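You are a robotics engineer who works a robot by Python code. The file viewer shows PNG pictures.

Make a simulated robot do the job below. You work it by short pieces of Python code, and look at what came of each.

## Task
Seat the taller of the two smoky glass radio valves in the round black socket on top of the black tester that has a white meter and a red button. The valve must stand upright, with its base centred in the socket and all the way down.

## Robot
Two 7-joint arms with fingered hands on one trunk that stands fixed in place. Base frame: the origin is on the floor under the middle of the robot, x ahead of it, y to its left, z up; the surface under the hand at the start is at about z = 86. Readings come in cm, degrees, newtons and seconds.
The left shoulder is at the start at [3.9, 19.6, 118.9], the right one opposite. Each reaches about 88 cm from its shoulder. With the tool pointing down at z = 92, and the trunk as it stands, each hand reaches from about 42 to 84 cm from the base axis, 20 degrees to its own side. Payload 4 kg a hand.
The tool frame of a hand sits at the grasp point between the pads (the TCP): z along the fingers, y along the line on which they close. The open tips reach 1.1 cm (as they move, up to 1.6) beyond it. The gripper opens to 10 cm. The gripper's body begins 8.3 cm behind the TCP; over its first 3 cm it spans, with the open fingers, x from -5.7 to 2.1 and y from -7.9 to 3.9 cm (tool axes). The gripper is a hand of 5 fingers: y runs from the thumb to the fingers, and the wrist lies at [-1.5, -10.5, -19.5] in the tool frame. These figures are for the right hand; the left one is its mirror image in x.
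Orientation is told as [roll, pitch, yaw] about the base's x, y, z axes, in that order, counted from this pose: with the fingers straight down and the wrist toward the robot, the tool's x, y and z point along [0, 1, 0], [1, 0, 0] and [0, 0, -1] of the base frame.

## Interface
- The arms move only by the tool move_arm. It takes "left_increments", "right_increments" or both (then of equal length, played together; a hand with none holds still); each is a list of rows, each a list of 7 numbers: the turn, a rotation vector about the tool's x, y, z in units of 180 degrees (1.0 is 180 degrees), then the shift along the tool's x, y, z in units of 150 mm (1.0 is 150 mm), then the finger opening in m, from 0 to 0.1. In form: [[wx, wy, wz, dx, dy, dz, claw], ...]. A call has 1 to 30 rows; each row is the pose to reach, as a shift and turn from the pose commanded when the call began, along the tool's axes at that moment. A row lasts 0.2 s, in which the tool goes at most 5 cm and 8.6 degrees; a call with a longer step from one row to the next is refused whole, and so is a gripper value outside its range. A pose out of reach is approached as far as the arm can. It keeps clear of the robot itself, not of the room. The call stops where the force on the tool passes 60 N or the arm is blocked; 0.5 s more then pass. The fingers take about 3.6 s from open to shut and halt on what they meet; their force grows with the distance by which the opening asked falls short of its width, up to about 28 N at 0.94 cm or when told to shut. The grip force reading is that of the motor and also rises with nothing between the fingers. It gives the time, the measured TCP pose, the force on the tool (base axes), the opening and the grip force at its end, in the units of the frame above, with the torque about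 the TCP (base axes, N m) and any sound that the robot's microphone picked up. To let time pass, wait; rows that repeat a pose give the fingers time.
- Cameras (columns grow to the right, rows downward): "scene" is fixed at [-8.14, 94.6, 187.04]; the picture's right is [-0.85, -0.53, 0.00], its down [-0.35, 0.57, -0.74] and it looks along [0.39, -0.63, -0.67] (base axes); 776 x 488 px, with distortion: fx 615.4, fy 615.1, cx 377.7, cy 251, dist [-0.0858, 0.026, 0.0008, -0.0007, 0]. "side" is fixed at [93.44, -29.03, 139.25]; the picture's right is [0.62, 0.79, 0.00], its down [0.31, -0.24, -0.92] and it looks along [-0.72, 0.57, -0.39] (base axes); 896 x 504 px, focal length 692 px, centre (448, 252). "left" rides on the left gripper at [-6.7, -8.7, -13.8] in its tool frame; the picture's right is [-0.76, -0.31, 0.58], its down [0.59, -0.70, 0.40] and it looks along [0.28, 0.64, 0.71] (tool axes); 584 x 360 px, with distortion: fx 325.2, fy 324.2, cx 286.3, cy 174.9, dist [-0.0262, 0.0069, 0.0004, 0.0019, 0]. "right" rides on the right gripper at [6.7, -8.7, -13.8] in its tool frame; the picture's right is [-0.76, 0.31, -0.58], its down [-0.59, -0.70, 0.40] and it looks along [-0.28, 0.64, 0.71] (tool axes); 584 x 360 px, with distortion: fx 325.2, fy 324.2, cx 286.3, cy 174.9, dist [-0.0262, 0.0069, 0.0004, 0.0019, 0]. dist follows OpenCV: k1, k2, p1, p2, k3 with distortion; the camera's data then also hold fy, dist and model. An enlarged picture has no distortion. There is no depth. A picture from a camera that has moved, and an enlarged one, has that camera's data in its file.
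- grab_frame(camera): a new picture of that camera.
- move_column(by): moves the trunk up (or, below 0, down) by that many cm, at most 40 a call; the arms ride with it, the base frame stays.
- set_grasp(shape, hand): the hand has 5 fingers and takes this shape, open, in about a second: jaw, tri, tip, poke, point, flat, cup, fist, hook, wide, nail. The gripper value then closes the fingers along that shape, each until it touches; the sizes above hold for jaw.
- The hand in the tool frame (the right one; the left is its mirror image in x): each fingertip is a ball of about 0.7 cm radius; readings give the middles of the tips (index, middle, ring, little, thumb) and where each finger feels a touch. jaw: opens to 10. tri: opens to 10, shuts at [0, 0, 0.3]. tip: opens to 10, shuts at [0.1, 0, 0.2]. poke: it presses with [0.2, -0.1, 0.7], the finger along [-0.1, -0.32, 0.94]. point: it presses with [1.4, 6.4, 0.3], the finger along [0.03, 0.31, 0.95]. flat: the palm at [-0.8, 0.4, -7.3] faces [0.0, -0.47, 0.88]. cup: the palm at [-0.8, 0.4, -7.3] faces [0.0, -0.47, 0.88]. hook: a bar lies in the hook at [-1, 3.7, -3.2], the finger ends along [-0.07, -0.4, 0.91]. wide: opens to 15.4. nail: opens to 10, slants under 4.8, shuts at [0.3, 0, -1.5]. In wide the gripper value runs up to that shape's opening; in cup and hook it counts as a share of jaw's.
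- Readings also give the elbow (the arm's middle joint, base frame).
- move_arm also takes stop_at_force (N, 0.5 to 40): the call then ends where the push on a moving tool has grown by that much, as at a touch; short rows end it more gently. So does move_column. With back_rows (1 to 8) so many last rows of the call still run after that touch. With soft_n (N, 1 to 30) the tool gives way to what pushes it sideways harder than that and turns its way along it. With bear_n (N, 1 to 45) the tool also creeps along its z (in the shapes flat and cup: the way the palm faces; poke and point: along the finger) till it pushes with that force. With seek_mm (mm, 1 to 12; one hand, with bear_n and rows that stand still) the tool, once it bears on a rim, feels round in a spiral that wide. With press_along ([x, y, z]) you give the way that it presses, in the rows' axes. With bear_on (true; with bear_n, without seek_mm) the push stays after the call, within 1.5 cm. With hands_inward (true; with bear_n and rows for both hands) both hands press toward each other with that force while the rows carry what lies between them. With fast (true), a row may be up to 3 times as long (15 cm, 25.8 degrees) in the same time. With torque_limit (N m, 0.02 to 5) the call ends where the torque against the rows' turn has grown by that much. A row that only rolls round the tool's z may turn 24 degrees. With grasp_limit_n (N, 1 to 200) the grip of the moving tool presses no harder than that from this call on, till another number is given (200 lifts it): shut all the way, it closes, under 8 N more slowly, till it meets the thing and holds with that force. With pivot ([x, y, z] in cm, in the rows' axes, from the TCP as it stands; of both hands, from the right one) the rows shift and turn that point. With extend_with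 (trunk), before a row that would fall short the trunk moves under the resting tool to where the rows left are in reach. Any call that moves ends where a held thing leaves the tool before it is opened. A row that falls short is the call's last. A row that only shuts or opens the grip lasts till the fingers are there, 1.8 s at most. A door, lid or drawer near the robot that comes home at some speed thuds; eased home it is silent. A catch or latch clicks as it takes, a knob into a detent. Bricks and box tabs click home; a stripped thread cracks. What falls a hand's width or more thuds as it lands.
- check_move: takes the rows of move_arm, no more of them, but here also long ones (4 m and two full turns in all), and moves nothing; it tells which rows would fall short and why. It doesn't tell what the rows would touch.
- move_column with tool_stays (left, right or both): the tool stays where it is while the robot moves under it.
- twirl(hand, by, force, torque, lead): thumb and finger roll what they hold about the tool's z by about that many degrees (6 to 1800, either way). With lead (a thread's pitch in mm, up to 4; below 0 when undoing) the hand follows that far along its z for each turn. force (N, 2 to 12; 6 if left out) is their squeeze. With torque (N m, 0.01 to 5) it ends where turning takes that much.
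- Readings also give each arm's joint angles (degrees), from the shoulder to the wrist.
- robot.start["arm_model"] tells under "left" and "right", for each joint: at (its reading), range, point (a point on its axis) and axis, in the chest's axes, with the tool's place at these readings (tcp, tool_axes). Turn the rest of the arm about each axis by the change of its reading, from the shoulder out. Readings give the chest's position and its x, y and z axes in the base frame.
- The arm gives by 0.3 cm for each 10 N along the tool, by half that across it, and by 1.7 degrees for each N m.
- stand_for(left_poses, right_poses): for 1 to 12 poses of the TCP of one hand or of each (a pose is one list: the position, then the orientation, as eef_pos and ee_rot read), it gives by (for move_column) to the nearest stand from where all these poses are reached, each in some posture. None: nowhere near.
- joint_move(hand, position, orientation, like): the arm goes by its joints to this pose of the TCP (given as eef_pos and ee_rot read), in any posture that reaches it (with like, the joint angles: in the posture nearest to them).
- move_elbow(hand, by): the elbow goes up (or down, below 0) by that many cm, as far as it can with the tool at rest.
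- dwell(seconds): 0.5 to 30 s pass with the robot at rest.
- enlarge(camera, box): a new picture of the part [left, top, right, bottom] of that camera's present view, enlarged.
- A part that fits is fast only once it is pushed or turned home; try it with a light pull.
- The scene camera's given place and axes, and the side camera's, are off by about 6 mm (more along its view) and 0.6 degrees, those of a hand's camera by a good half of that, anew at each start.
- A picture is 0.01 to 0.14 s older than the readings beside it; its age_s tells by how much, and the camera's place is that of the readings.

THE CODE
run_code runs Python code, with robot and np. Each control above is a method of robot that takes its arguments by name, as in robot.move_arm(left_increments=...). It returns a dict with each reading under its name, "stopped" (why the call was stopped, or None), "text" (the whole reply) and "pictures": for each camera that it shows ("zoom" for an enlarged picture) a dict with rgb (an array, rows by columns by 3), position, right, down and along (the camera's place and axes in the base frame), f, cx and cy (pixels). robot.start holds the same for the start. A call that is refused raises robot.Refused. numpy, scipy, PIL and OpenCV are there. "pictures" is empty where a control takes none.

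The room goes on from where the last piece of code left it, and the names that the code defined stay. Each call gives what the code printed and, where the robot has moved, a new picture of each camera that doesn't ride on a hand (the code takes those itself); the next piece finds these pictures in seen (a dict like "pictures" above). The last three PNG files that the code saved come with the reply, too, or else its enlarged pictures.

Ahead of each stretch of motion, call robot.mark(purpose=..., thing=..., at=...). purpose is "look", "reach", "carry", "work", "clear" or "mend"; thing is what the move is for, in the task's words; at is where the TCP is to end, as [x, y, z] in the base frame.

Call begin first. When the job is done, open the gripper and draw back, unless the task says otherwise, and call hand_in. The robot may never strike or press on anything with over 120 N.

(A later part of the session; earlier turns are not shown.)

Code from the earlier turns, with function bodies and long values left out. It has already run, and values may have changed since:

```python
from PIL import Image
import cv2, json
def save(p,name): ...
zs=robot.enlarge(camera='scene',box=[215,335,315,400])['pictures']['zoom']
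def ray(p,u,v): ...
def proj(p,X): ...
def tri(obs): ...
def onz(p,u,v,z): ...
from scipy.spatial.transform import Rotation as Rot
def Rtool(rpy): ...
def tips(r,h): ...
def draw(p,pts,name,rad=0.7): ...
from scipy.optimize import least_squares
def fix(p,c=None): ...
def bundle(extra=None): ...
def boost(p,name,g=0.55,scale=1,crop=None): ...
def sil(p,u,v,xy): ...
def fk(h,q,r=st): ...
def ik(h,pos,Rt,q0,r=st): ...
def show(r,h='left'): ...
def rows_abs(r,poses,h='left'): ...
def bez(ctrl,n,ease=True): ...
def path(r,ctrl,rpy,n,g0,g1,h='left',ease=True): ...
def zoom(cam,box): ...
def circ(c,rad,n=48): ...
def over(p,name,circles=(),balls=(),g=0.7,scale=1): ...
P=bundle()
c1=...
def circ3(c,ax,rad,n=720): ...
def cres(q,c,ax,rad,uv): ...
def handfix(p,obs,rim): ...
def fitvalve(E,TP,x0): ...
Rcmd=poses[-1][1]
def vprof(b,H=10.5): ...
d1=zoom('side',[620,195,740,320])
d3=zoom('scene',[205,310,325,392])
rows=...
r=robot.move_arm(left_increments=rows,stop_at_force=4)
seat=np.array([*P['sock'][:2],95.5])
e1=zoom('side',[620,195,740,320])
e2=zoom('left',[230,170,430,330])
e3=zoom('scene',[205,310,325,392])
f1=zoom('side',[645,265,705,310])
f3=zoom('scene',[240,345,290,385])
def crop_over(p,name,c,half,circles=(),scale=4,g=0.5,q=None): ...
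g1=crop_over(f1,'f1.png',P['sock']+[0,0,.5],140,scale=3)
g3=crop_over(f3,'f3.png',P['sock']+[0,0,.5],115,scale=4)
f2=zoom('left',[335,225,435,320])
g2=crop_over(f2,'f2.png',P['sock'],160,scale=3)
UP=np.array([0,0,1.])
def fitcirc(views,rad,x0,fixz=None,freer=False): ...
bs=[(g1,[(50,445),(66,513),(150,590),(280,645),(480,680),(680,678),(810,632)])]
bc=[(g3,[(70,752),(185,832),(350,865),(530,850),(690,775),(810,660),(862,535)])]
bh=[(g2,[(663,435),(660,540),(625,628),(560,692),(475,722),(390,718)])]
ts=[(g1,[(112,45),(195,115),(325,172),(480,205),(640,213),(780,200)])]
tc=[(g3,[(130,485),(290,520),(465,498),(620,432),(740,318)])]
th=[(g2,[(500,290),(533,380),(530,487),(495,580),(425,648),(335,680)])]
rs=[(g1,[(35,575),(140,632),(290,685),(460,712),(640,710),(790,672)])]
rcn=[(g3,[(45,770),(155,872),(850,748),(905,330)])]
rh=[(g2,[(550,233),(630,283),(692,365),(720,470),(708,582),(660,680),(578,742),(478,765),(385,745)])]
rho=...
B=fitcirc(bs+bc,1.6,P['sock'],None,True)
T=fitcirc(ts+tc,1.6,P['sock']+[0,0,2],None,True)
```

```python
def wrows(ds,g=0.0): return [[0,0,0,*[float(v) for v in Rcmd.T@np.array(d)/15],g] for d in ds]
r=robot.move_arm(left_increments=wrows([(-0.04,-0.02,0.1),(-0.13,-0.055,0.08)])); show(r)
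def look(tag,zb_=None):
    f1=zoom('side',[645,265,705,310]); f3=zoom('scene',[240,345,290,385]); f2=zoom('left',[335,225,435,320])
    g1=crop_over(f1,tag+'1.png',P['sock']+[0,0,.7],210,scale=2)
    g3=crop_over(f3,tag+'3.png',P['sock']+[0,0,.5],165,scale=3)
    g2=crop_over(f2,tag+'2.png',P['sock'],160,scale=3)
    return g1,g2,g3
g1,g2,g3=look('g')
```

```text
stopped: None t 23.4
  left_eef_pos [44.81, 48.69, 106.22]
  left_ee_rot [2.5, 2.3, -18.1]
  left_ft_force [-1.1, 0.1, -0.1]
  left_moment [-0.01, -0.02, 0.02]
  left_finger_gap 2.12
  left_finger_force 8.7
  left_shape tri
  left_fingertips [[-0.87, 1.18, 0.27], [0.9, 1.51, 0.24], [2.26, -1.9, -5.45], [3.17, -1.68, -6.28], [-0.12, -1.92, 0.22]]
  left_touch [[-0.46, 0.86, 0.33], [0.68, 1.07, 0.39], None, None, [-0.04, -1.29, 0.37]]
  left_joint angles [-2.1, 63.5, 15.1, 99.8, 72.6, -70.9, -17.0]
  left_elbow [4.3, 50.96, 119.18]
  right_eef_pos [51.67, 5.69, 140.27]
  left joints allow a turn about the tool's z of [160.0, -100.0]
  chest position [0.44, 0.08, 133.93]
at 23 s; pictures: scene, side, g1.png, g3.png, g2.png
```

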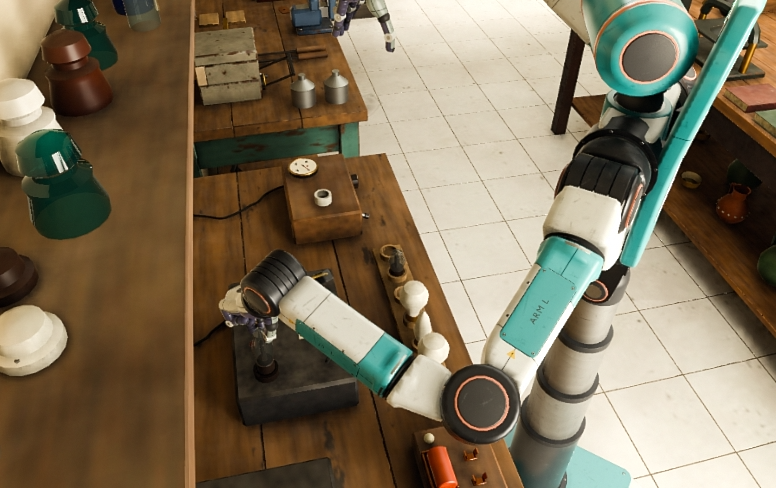

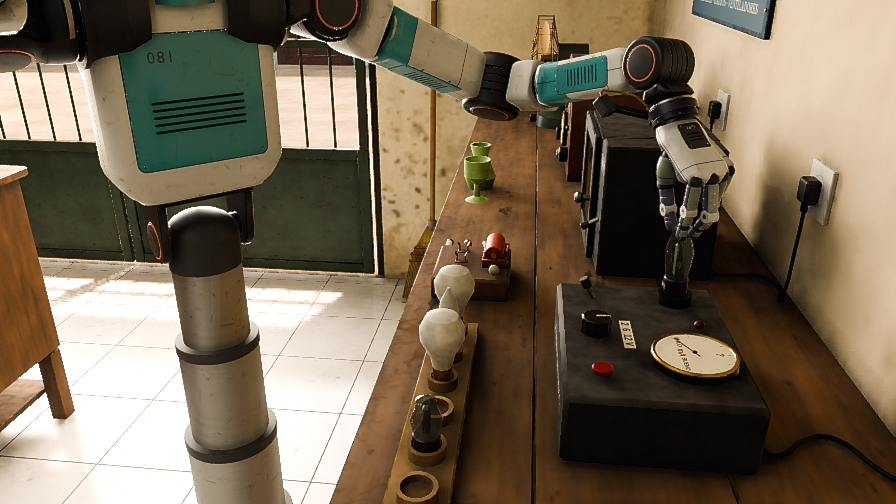

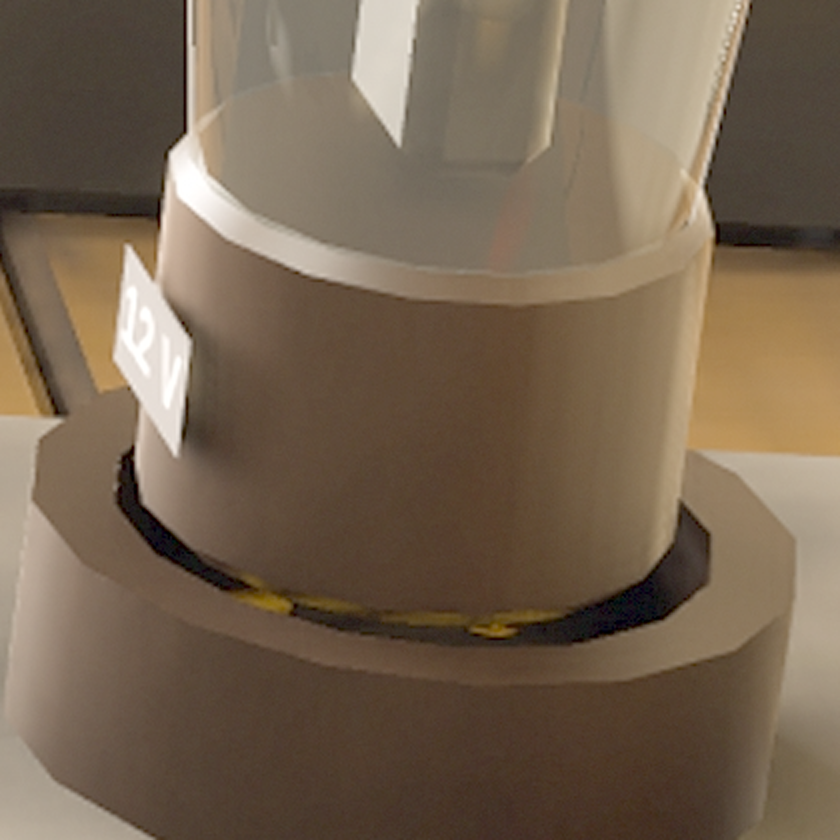

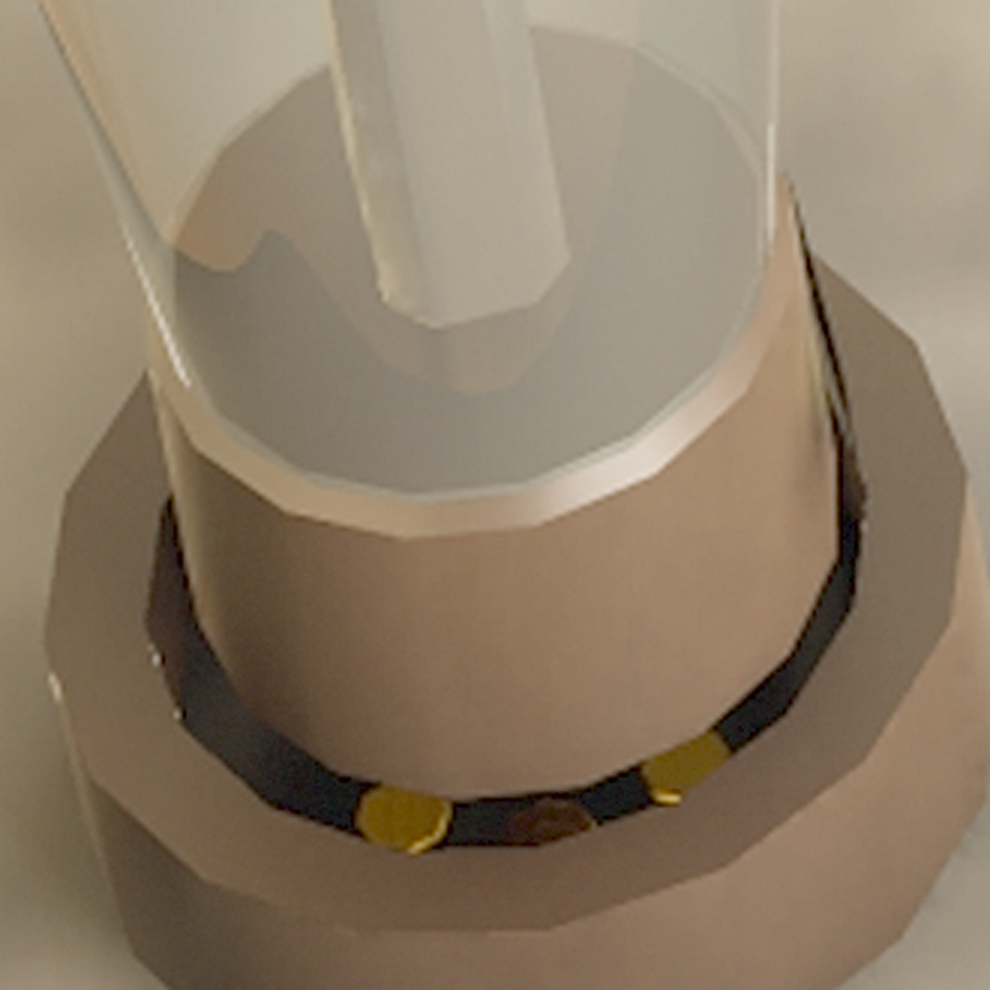

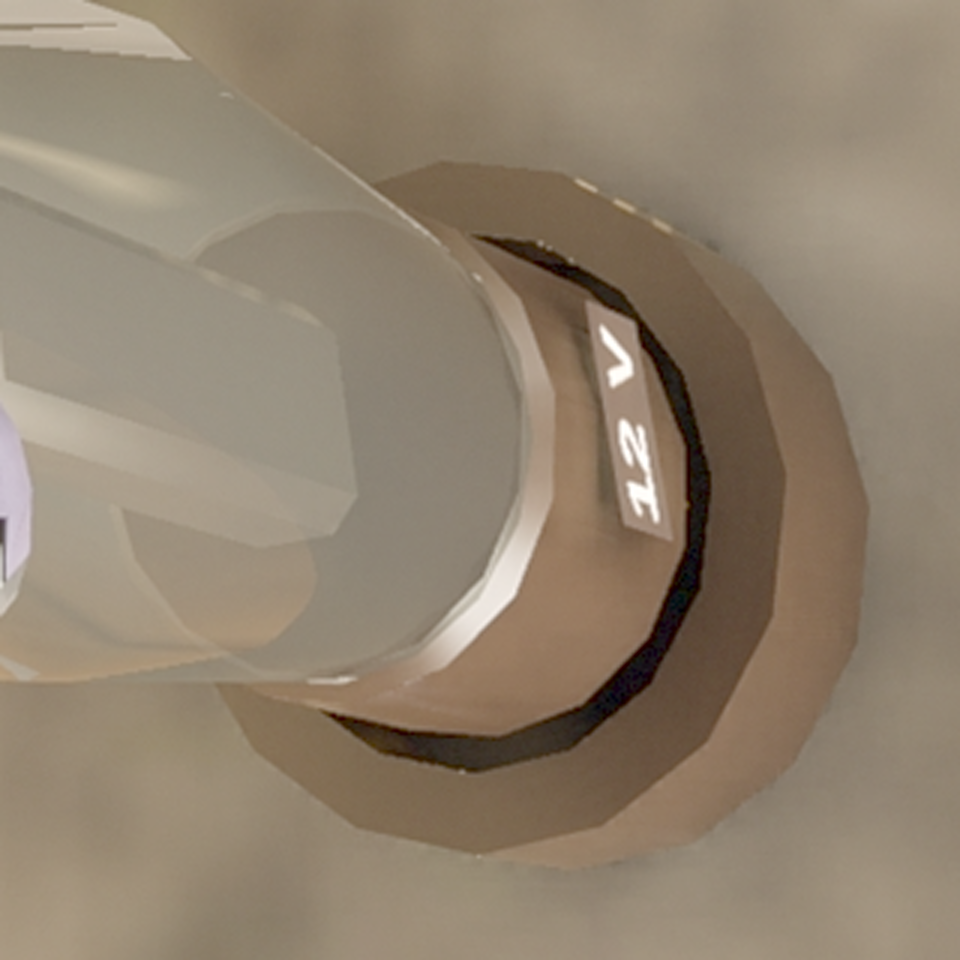

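```python
bs=[(g1,[(136,470),(146,510),(205,560),(295,595),(420,614),(560,612),(650,580),(676,540)])]
bc=[(g3,[(197,620),(247,712),(335,775),(460,800),(590,790),(705,735),(790,655),(838,552)])]
bh=[(g2,[(685,450),(683,555),(648,640),(585,705),(497,737),(410,732)])]
ts=[(g1,[(175,195),(230,243),(320,280),(420,301),(530,306),(620,297),(685,270),(715,232)])]
tc=[(g3,[(200,452),(290,513),(410,540),(540,523),(660,470),(748,388)])]
th=[(g2,[(520,303),(555,395),(552,502),(516,597),(446,665),(357,695)])]
rs=[(g1,[(117,490),(130,527),(178,568),(250,607),(350,635),(460,645),(580,643),(665,617),(708,580),(711,538)])]
rcn=[(g3,[(163,515),(146,620),(181,725),(268,805),(392,850),(535,845),(670,800),(783,715),(853,605),(867,495)])]
rh=[(g2,[(541,243),(621,293),(684,377),(712,480),(699,590),(651,687),(570,750),(471,772),(380,752)])]
rho=[(g2,[(445,161),(563,174),(670,235),(748,337),(787,472),(773,615),(708,743),(603,828),(478,855),(355,826),(253,750)])]
Rm=fitcirc(rs+rcn,1.8,P['sock'],None,True); print('rim',Rm)
Rh=fitcirc(rh,1.8,P['sock'],Rm[0][2],True);print('rim hand',Rh,fitcirc(rho,2.3,P['sock'],Rm[0][2],True))
B=fitcirc(bs+bc,1.6,P['sock'],None,True); print('bottom edge',B,B[0]-Rm[0]); T=fitcirc(ts+tc,1.6,P['sock']+[0,0,2],None,True); print('top edge',T,T[0]-Rm[0])
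print('hand bottom',fitcirc(bh,1.6,P['sock'],B[0][2])[0]-Rh[0],'hand top',fitcirc(th,1.6,P['sock'],T[0][2])[0]-Rh[0])
```

```text
rim (array([44.7 , 49.14, 96.54,  1.78]), 0.011)
rim hand (array([44.74, 49.29, 96.54,  1.78]), 0.005) (array([44.75, 49.29, 96.54,  2.3 ]), 0.004)
bottom edge (array([44.66, 49.07, 96.65,  1.6 ]), 0.011) [-0.04 -0.07  0.11 -0.17]
top edge (array([44.66, 49.03, 98.77,  1.61]), 0.005) [-0.04 -0.12  2.23 -0.17]
hand bottom [-0.04 -0.05  0.11 -0.18] hand top [-0.03 -0.12  2.23 -0.18]
at 23 s; pictures: none, as the robot has not moved
```

```python
b=np.array([44.66,49.07,96.5]); tcp=np.array([44.78,48.58,106.15])
w=np.cross([0,-np.radians(1.2),1],[0,0,1.])
rows=[]
for d,k in [(0.02,0),(0.2,0),(0.4,0.1),(0.6,0.5),(0.8,0.9),(0.92,1),(1.02,1),(1.12,1),(1.22,1),(1.32,1),(1.42,1),(1.52,1)]:
    Rk=Rot.from_rotvec(w*k).as_matrix(); p=b+[0.035,0.05,-d]+Rk@(tcp-b)
    rows.append([float(v) for v in (*(Rcmd.T@w*k/np.pi),*(Rcmd.T@(p-tcp)/15),0.0)])
r=robot.move_arm(left_increments=rows,stop_at_force=4); show(r)
seat=np.array([*P['sock'][:2],95.6])
e1=zoom('side',[620,195,740,320]); over(e1,'e1.png',vprof(seat),g=0.55,scale=2)
e2=zoom('left',[230,170,430,330]); over(e2,'e2.png',g=0.55,scale=2)
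e3=zoom('scene',[205,310,325,392]); over(e3,'e3.png',vprof(seat),g=0.55,scale=2)
```

```text
stopped: stopped in row 4 (left hand): the force on the tool changed by as much as was asked; the commanded pose now lies on the row's line, as far along as the tool got t 24.7
  left_eef_pos [44.85, 48.44, 106.06]
  left_ee_rot [2.5, 2.2, -18.1]
  left_ft_force [0.2, 0.2, 0.8]
  left_moment [0.0, 0.03, 0.01]
  left_finger_gap 2.02
  left_finger_force 9.5
  left_shape tri
  left_fingertips [[-0.87, 1.18, 0.27], [1.02, 1.46, 0.27], [2.26, -1.9, -5.45], [3.17, -1.68, -6.28], [0.07, -1.94, 0.21]]
  left_touch [[-0.6, 0.74, 0.44], [0.82, 1.07, 0.32], None, None, [0.08, -1.28, 0.29]]
  left_joint angles [-1.8, 63.5, 14.9, 99.6, 72.5, -70.9, -17.0]
  left_elbow [4.73, 50.66, 119.24]
  right_eef_pos [51.64, 5.66, 140.27]
  left joints allow a turn about the tool's z of [160.0, -100.0]
  chest position [0.41, 0.06, 133.93]
  stopped in row 4 (left hand) the force on the tool changed by as much as was asked; the commanded pose now lies on the row's line, as far along as the tool got
at 25 s; pictures: scene, side, e1.png, e2.png, e3.png
```

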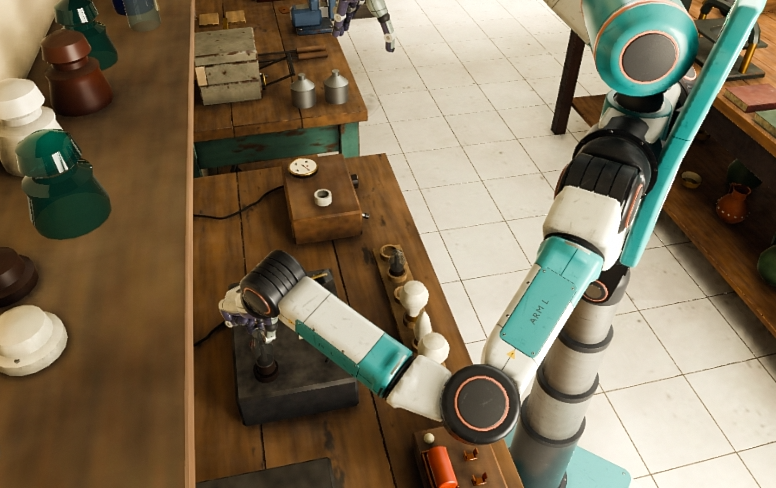

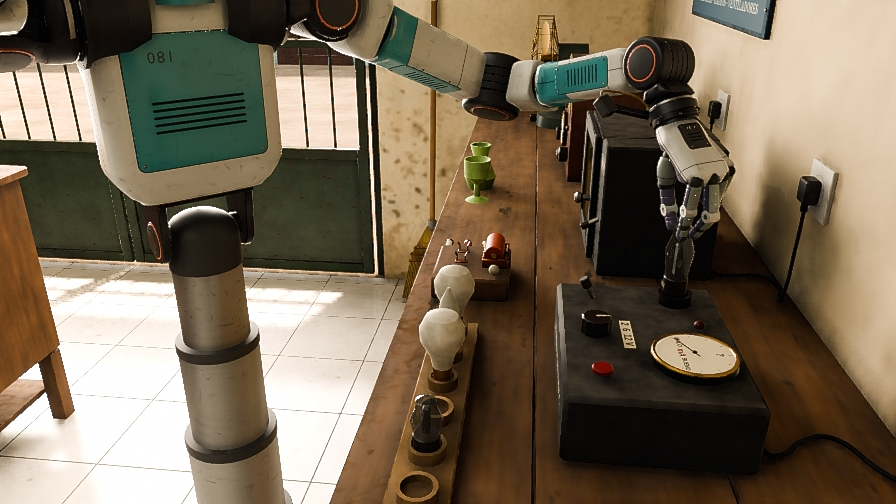

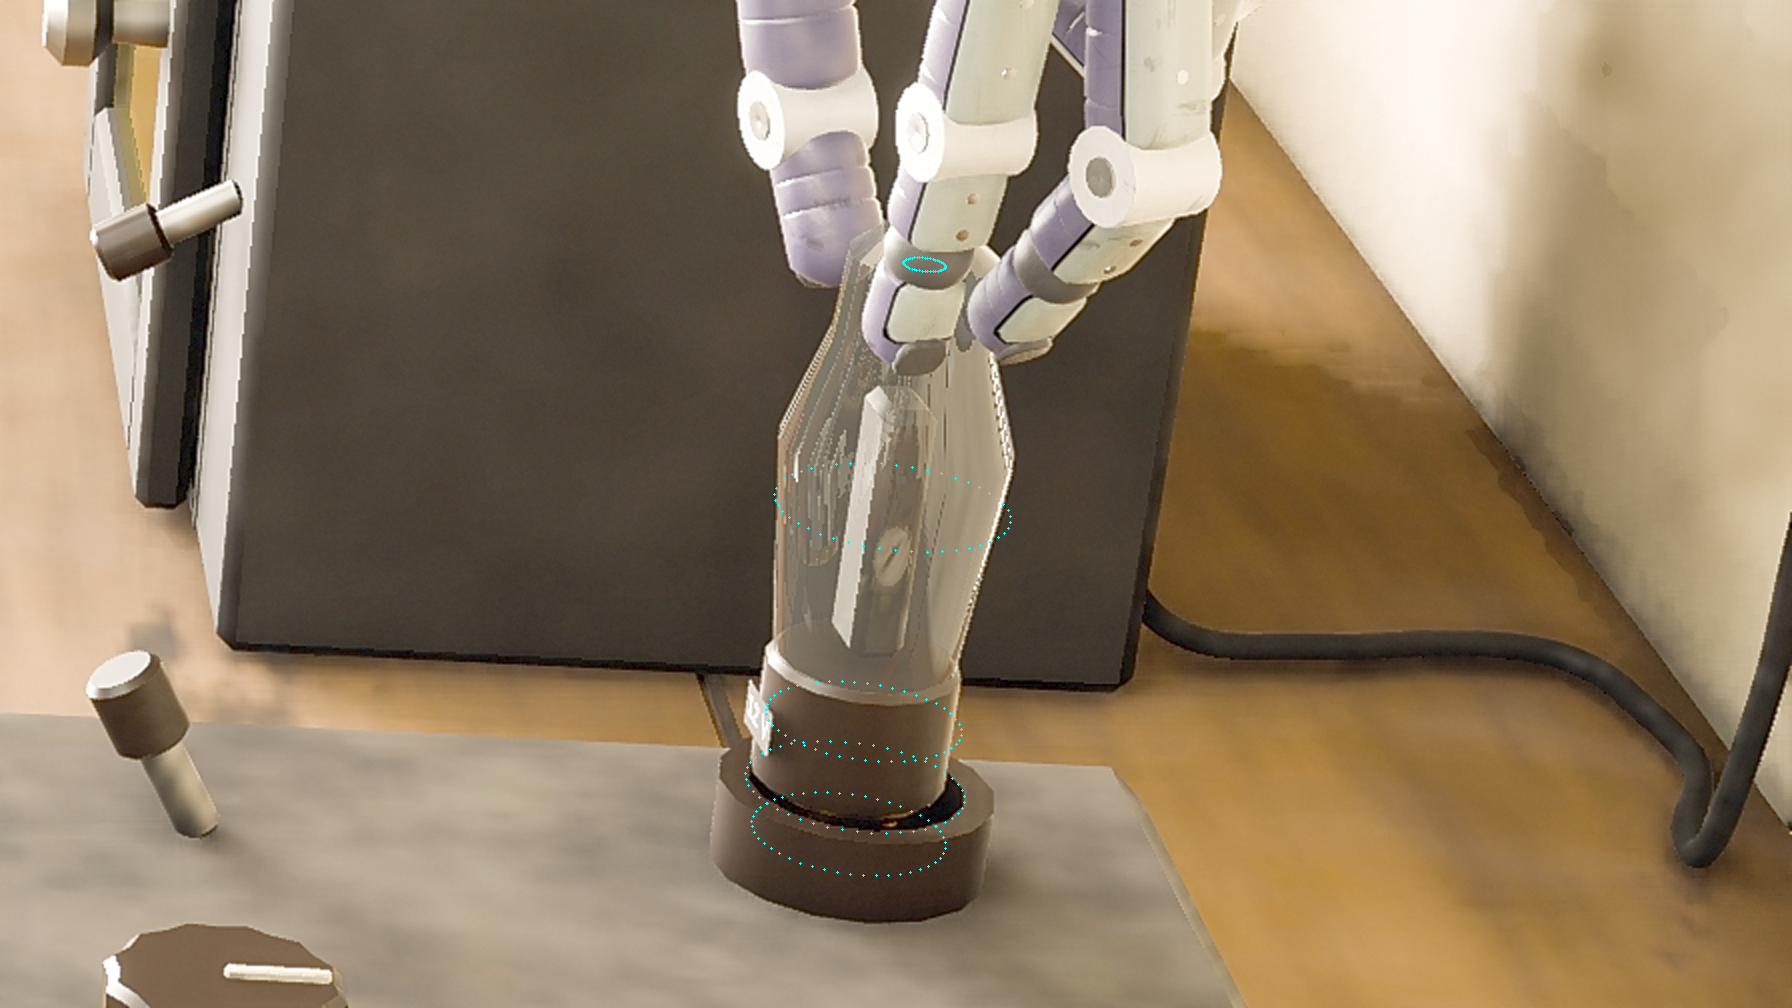

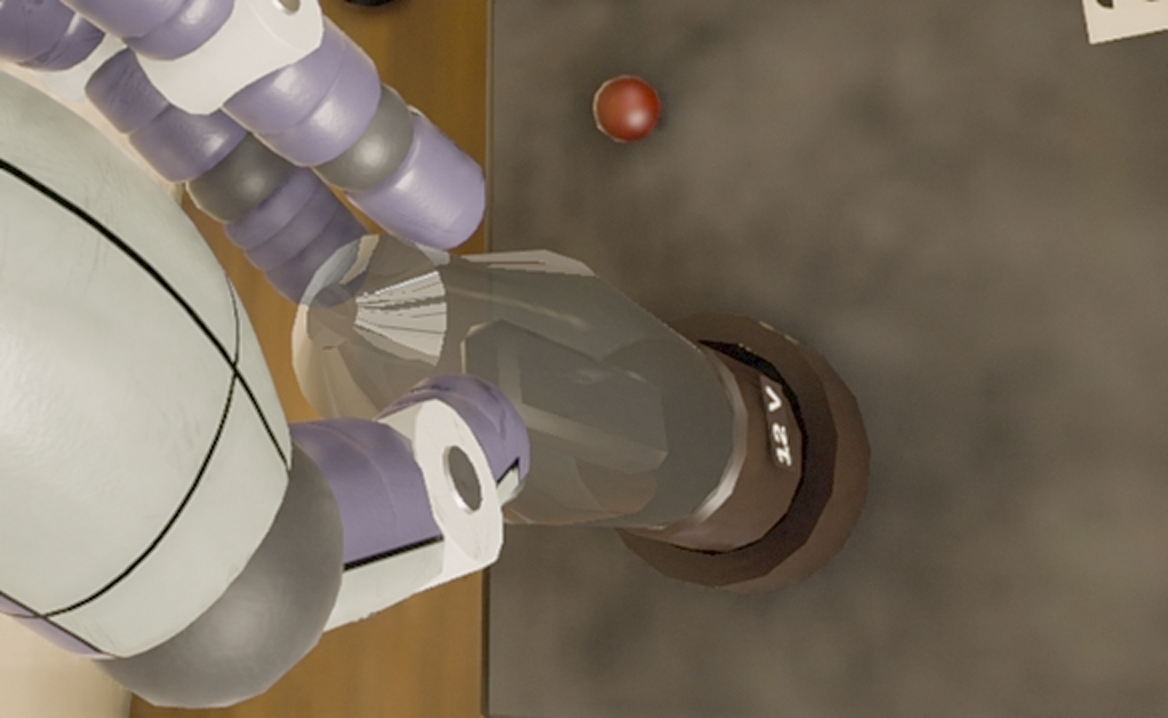

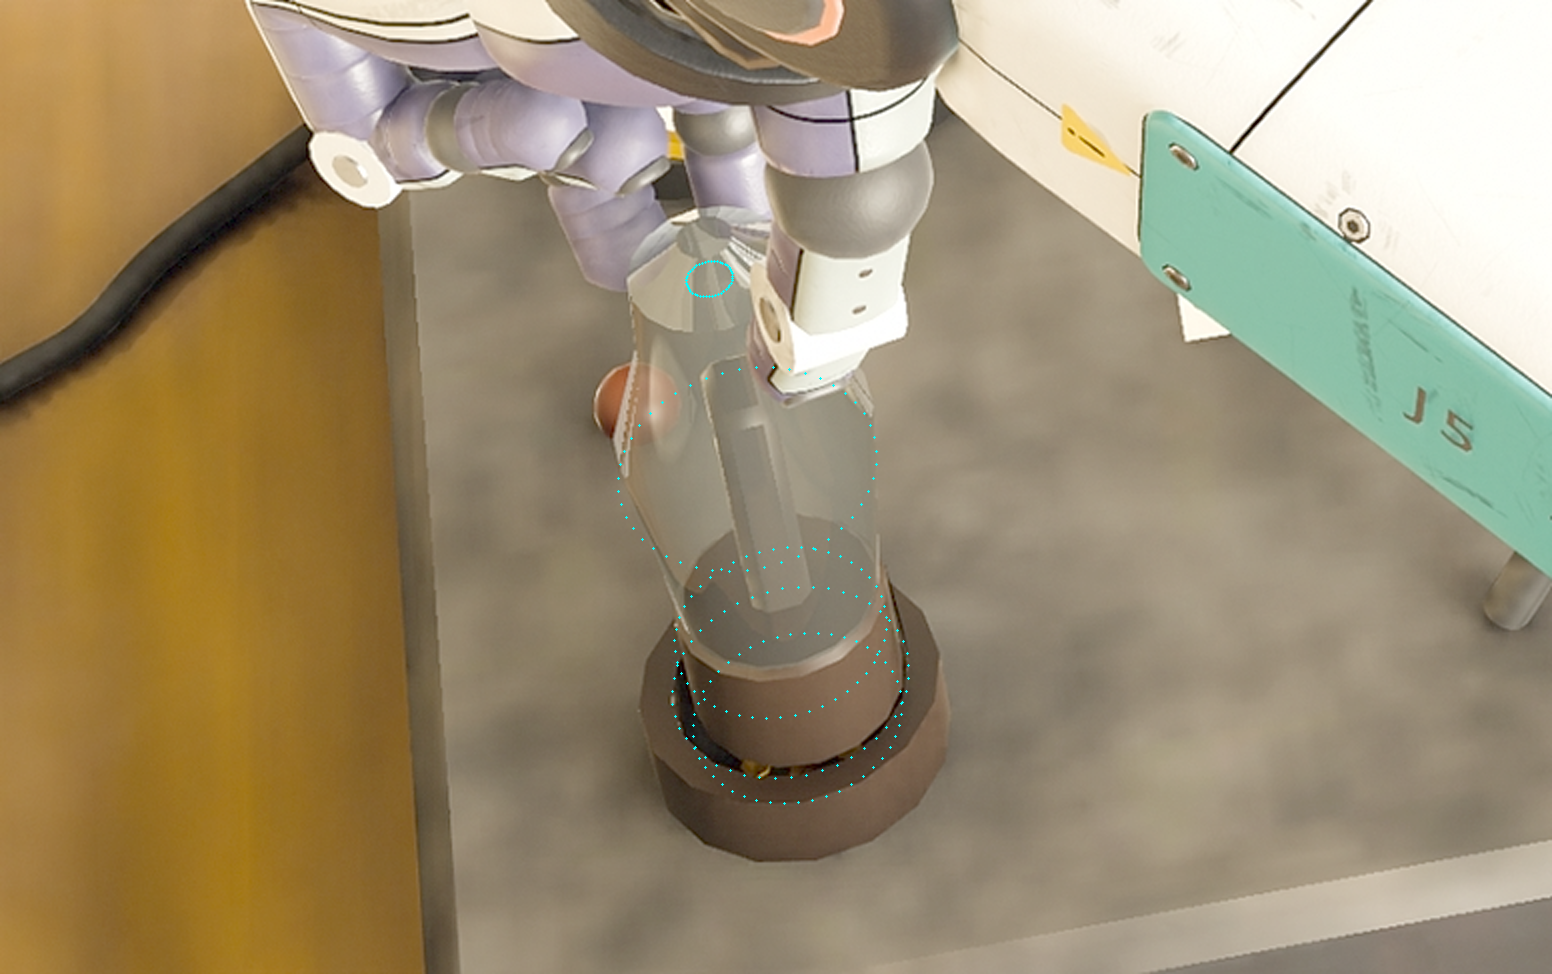

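```python
print(r['text'])
g1,g2,g3=look('g')
```

```text
t: 24.7
left_eef_pos: [44.85, 48.44, 106.06]
left_ee_rot: [2.5, 2.2, -18.1]
left_ft_force: [0.2, 0.2, 0.8]
left_moment: [0.0, 0.03, 0.01]
left_finger_gap: 2.02
left_finger_force: 9.5
left_shape: tri
left_fingertips: [[-0.87, 1.18, 0.27], [1.02, 1.46, 0.27], [2.26, -1.9, -5.45], [3.17, -1.68, -6.28], [0.07, -1.94, 0.21]]
left_touch: [[-0.6, 0.74, 0.44], [0.82, 1.07, 0.32], -, -, [0.08, -1.28, 0.29]]
left_joint angles: [-1.8, 63.5, 14.9, 99.6, 72.5, -70.9, -17.0]
left_elbow: [4.73, 50.66, 119.24]
right_eef_pos: [51.64, 5.66, 140.27]
right_ee_rot: [0.0, 0.0, -0.1]
right_ft_force: [0.5, -1.0, 0.1]
right_moment: [-0.01, -0.01, 0.0]
right_finger_gap: 9.99
right_finger_force: 0.0
right_shape: jaw
right_fingertips: [[0.56, 5.48, -0.04], [-1.17, 5.69, 0.45], [-2.76, 5.8, -0.02], [-4.34, 5.3, -2.14], [0.02, -5.83, 0.29]]
right_joint angles: [118.3, 13.8, -81.6, 86.6, -99.5, 95.5, -108.4]
right_elbow: [32.32, -25.2, 150.0]
left joints allow a turn about the tool's z of: [160.0, -100.0]
trunk travel left (down, up): [-53.6, 21.1]
chest position: [0.41, 0.06, 133.93]
chest axes: [[0.9999, 0.0002, -0.0133], [-0.0002, 1.0, 0.0], [0.0133, 0.0, 0.9999]]
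stopped in row 4 (left hand): the force on the tool changed by as much as was asked; the commanded pose now lies on the row's line, as far along as the tool got
at 25 s; pictures: g1.png, g3.png, g2.png
```

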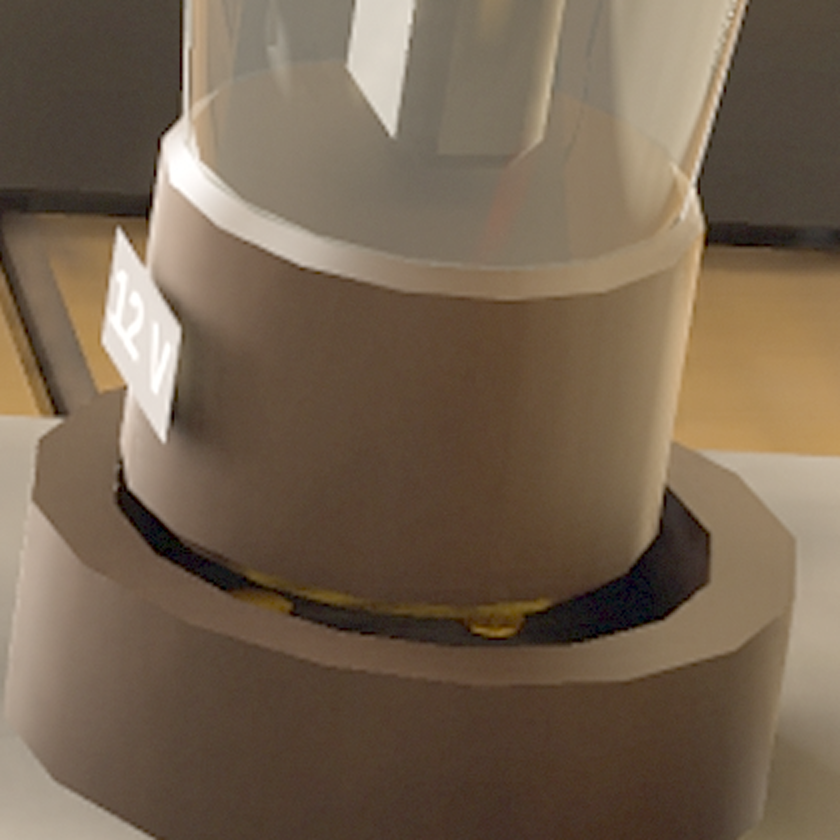

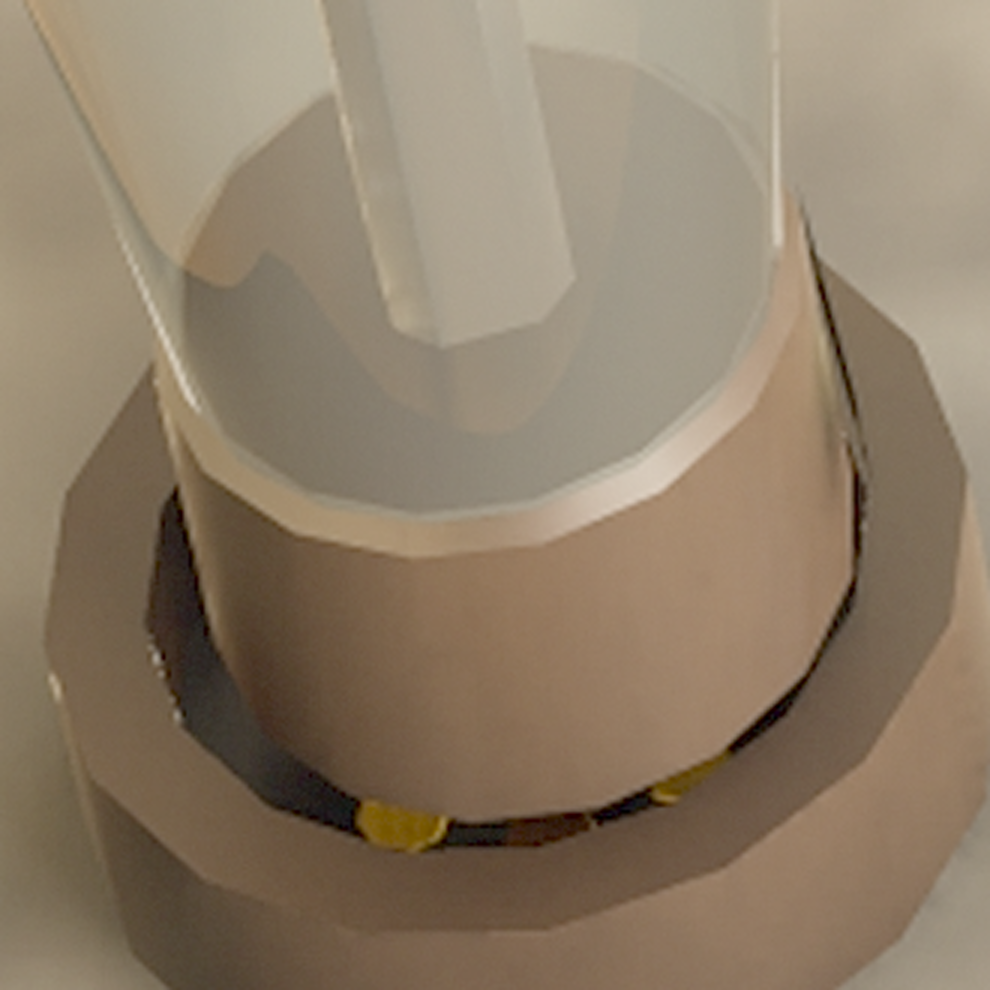

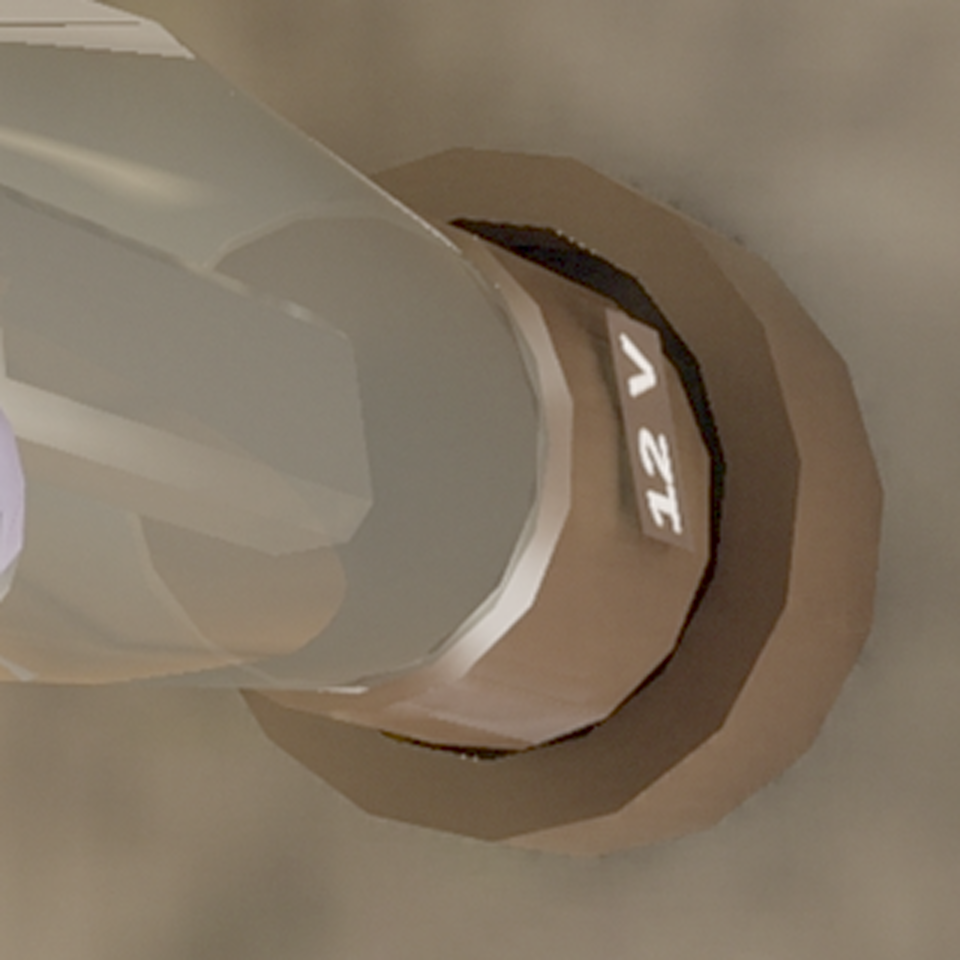

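```python
bs=[(g1,[(120,455),(131,495),(190,547),(280,585),(400,605),(545,602),(633,570),(660,530)])]
bc=[(g3,[(213,645),(265,738),(350,800),(475,823),(605,812),(722,757),(808,675),(853,572)])]
bh=[(g2,[(711,463),(707,565),(672,652),(608,718),(522,750),(435,745)])]
ts=[(g1,[(166,183),(220,232),(310,270),(410,293),(520,300),(610,291),(675,264),(706,226)])]
tc=[(g3,[(207,472),(297,532),(417,558),(547,541),(668,487),(755,404)])]
th=[(g2,[(540,310),(573,402),(570,510),(534,604),(463,672),(375,702)])]
rh=[(g2,[(553,229),(635,279),(698,363),(726,466),(713,576),(665,673),(584,736),(485,758),(394,740)])]
Rh=fitcirc(rh,1.8,P['sock'],Rm[0][2],True);print('rim hand',Rh)
B=fitcirc(bs+bc,1.6,P['sock'],None,True); print('bottom edge',B,B[0]-Rm[0]); T=fitcirc(ts+tc,1.6,P['sock']+[0,0,2],None,True); print('top edge',T,T[0]-Rm[0])
print('hand bottom',fitcirc(bh,1.6,P['sock'],B[0][2])[0]-Rh[0],'hand top',fitcirc(th,1.6,P['sock'],T[0][2])[0]-Rh[0])
print('apex',onz(fix(e3),704/2,237/2,B[0][2]+10.45)-Rm[0][:3])
# earlier pose, before first touch
print('before 1st',fitcirc([(fix(d1),np.array([(764,762),(790,785),(835,802),(885,807),(925,802),(955,783)])/2),(fix(d3),np.array([(690,708),(725,737),(770,747),(820,738),(860,711),(885,678)])/2)],1.6,P['sock'])[0]-Rm[0])
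crop_over(c1,'k1.png',np.array([44.9,49.1,98.0]),90,scale=5)
crop_over(zs,'k2.png',P['sock'],110,scale=4)
```

```text
rim hand (array([44.71, 49.16, 96.54,  1.79]), 0.005)
bottom edge (array([44.51, 49.14, 96.64,  1.6 ]), 0.009) [-0.19 -0.01  0.11 -0.18]
top edge (array([44.56, 49.1 , 98.76,  1.61]), 0.003) [-0.14 -0.04  2.22 -0.17]
hand bottom [-0.2   0.02  0.11 -0.19] hand top [-0.13 -0.04  2.22 -0.19]
apex [-0.08 -0.02 10.56]
before 1st [ 0.06 -0.06  0.41 -0.18]
at 25 s; pictures: k1.png, k2.png
```

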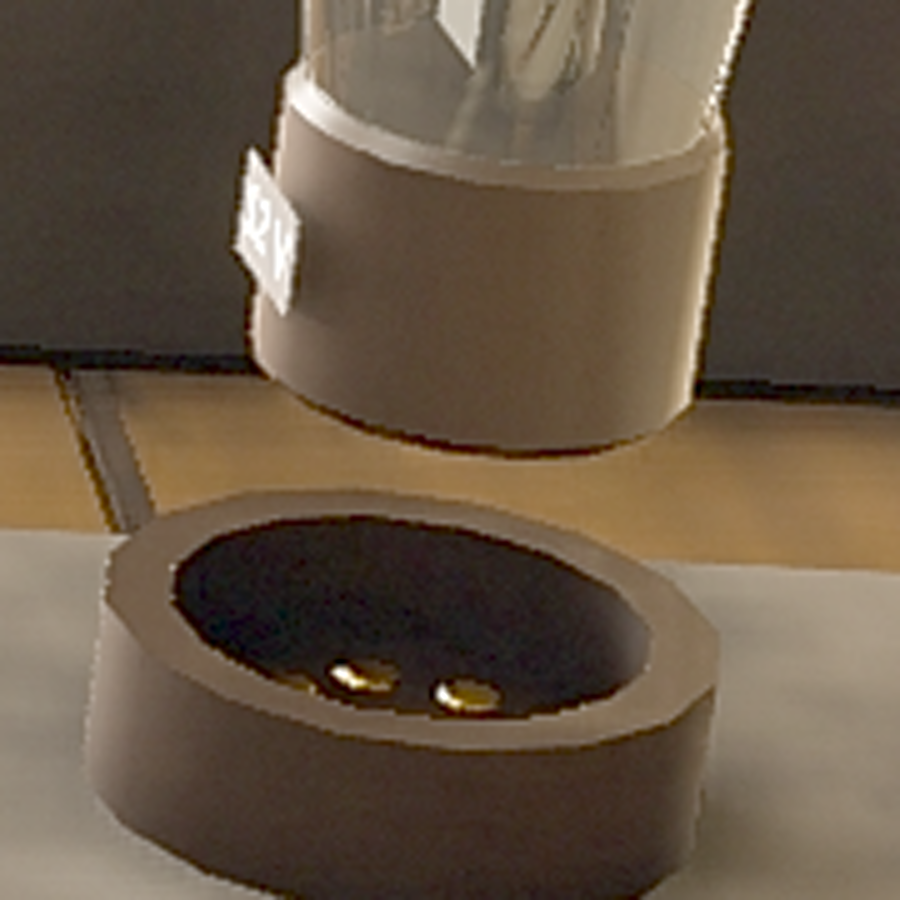

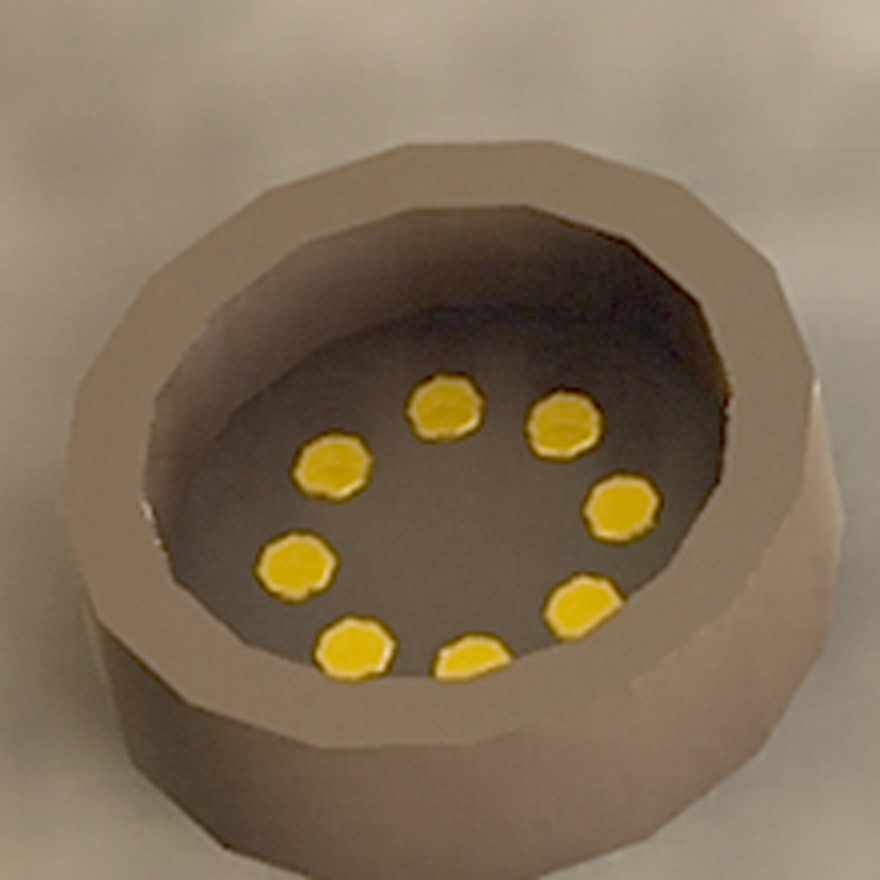

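```python
robot.mark(purpose='mend',thing='the taller valve in the round black socket',at=[44.9,48.55,105.0])
Rcmd=Rtool([2.5,2.2,-18.1])
b=np.array([44.51,49.14,96.52]); tcp=np.array([44.8,48.52,106.07])
def prow(db,tilt,b,tcp,Rc):
    w=np.radians(tilt)*np.array([0,1.,0]) if np.isscalar(tilt) else np.radians(tilt)
    p=b+np.array(db)+Rot.from_rotvec(w).as_matrix()@(tcp-b)
    return [float(v) for v in (*(Rc.T@w/np.pi),*(Rc.T@(p-tcp)/15),0.0)]
plan=[((0,0,0.08),1.5),((0,0,0.1),4),((0.05,0,0.08),6),((0.17,0,0.03),6),((0.28,0,-0.03),6),((0.3,0,-0.1),6)]
r=robot.move_arm(left_increments=[prow(d,t,b,tcp,Rcmd) for d,t in plan],stop_at_force=5); show(r)
g1,g2,g3=look('g')
```

```text
stopped: None t 26.4
  left_eef_pos [46.18, 48.39, 105.98]
  left_ee_rot [0.6, 7.7, -18.1]
  left_ft_force [-0.1, 0.1, -0.4]
  left_moment [-0.02, 0.02, -0.01]
  left_finger_gap 1.8
  left_finger_force 6.3
  left_shape tri
  left_fingertips [[-0.87, 1.18, 0.27], [1.02, 1.46, 0.27], [2.26, -1.9, -5.45], [3.17, -1.68, -6.28], [-0.03, -1.94, 0.3]]
  left_touch [[-0.44, 0.84, 0.32], [0.83, 1.1, 0.46], None, None, [0.06, -1.29, 0.29]]
  left_joint angles [11.0, 64.9, 2.4, 93.8, 72.8, -75.7, -15.7]
  left_elbow [8.07, 50.81, 120.16]
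  right_eef_pos [51.66, 5.69, 140.27]
  left joints allow a turn about the tool's z of [140.0, -190.0]
  chest position [0.44, 0.09, 133.93]
at 26 s; pictures: scene, side, g1.png, g3.png, g2.png
```

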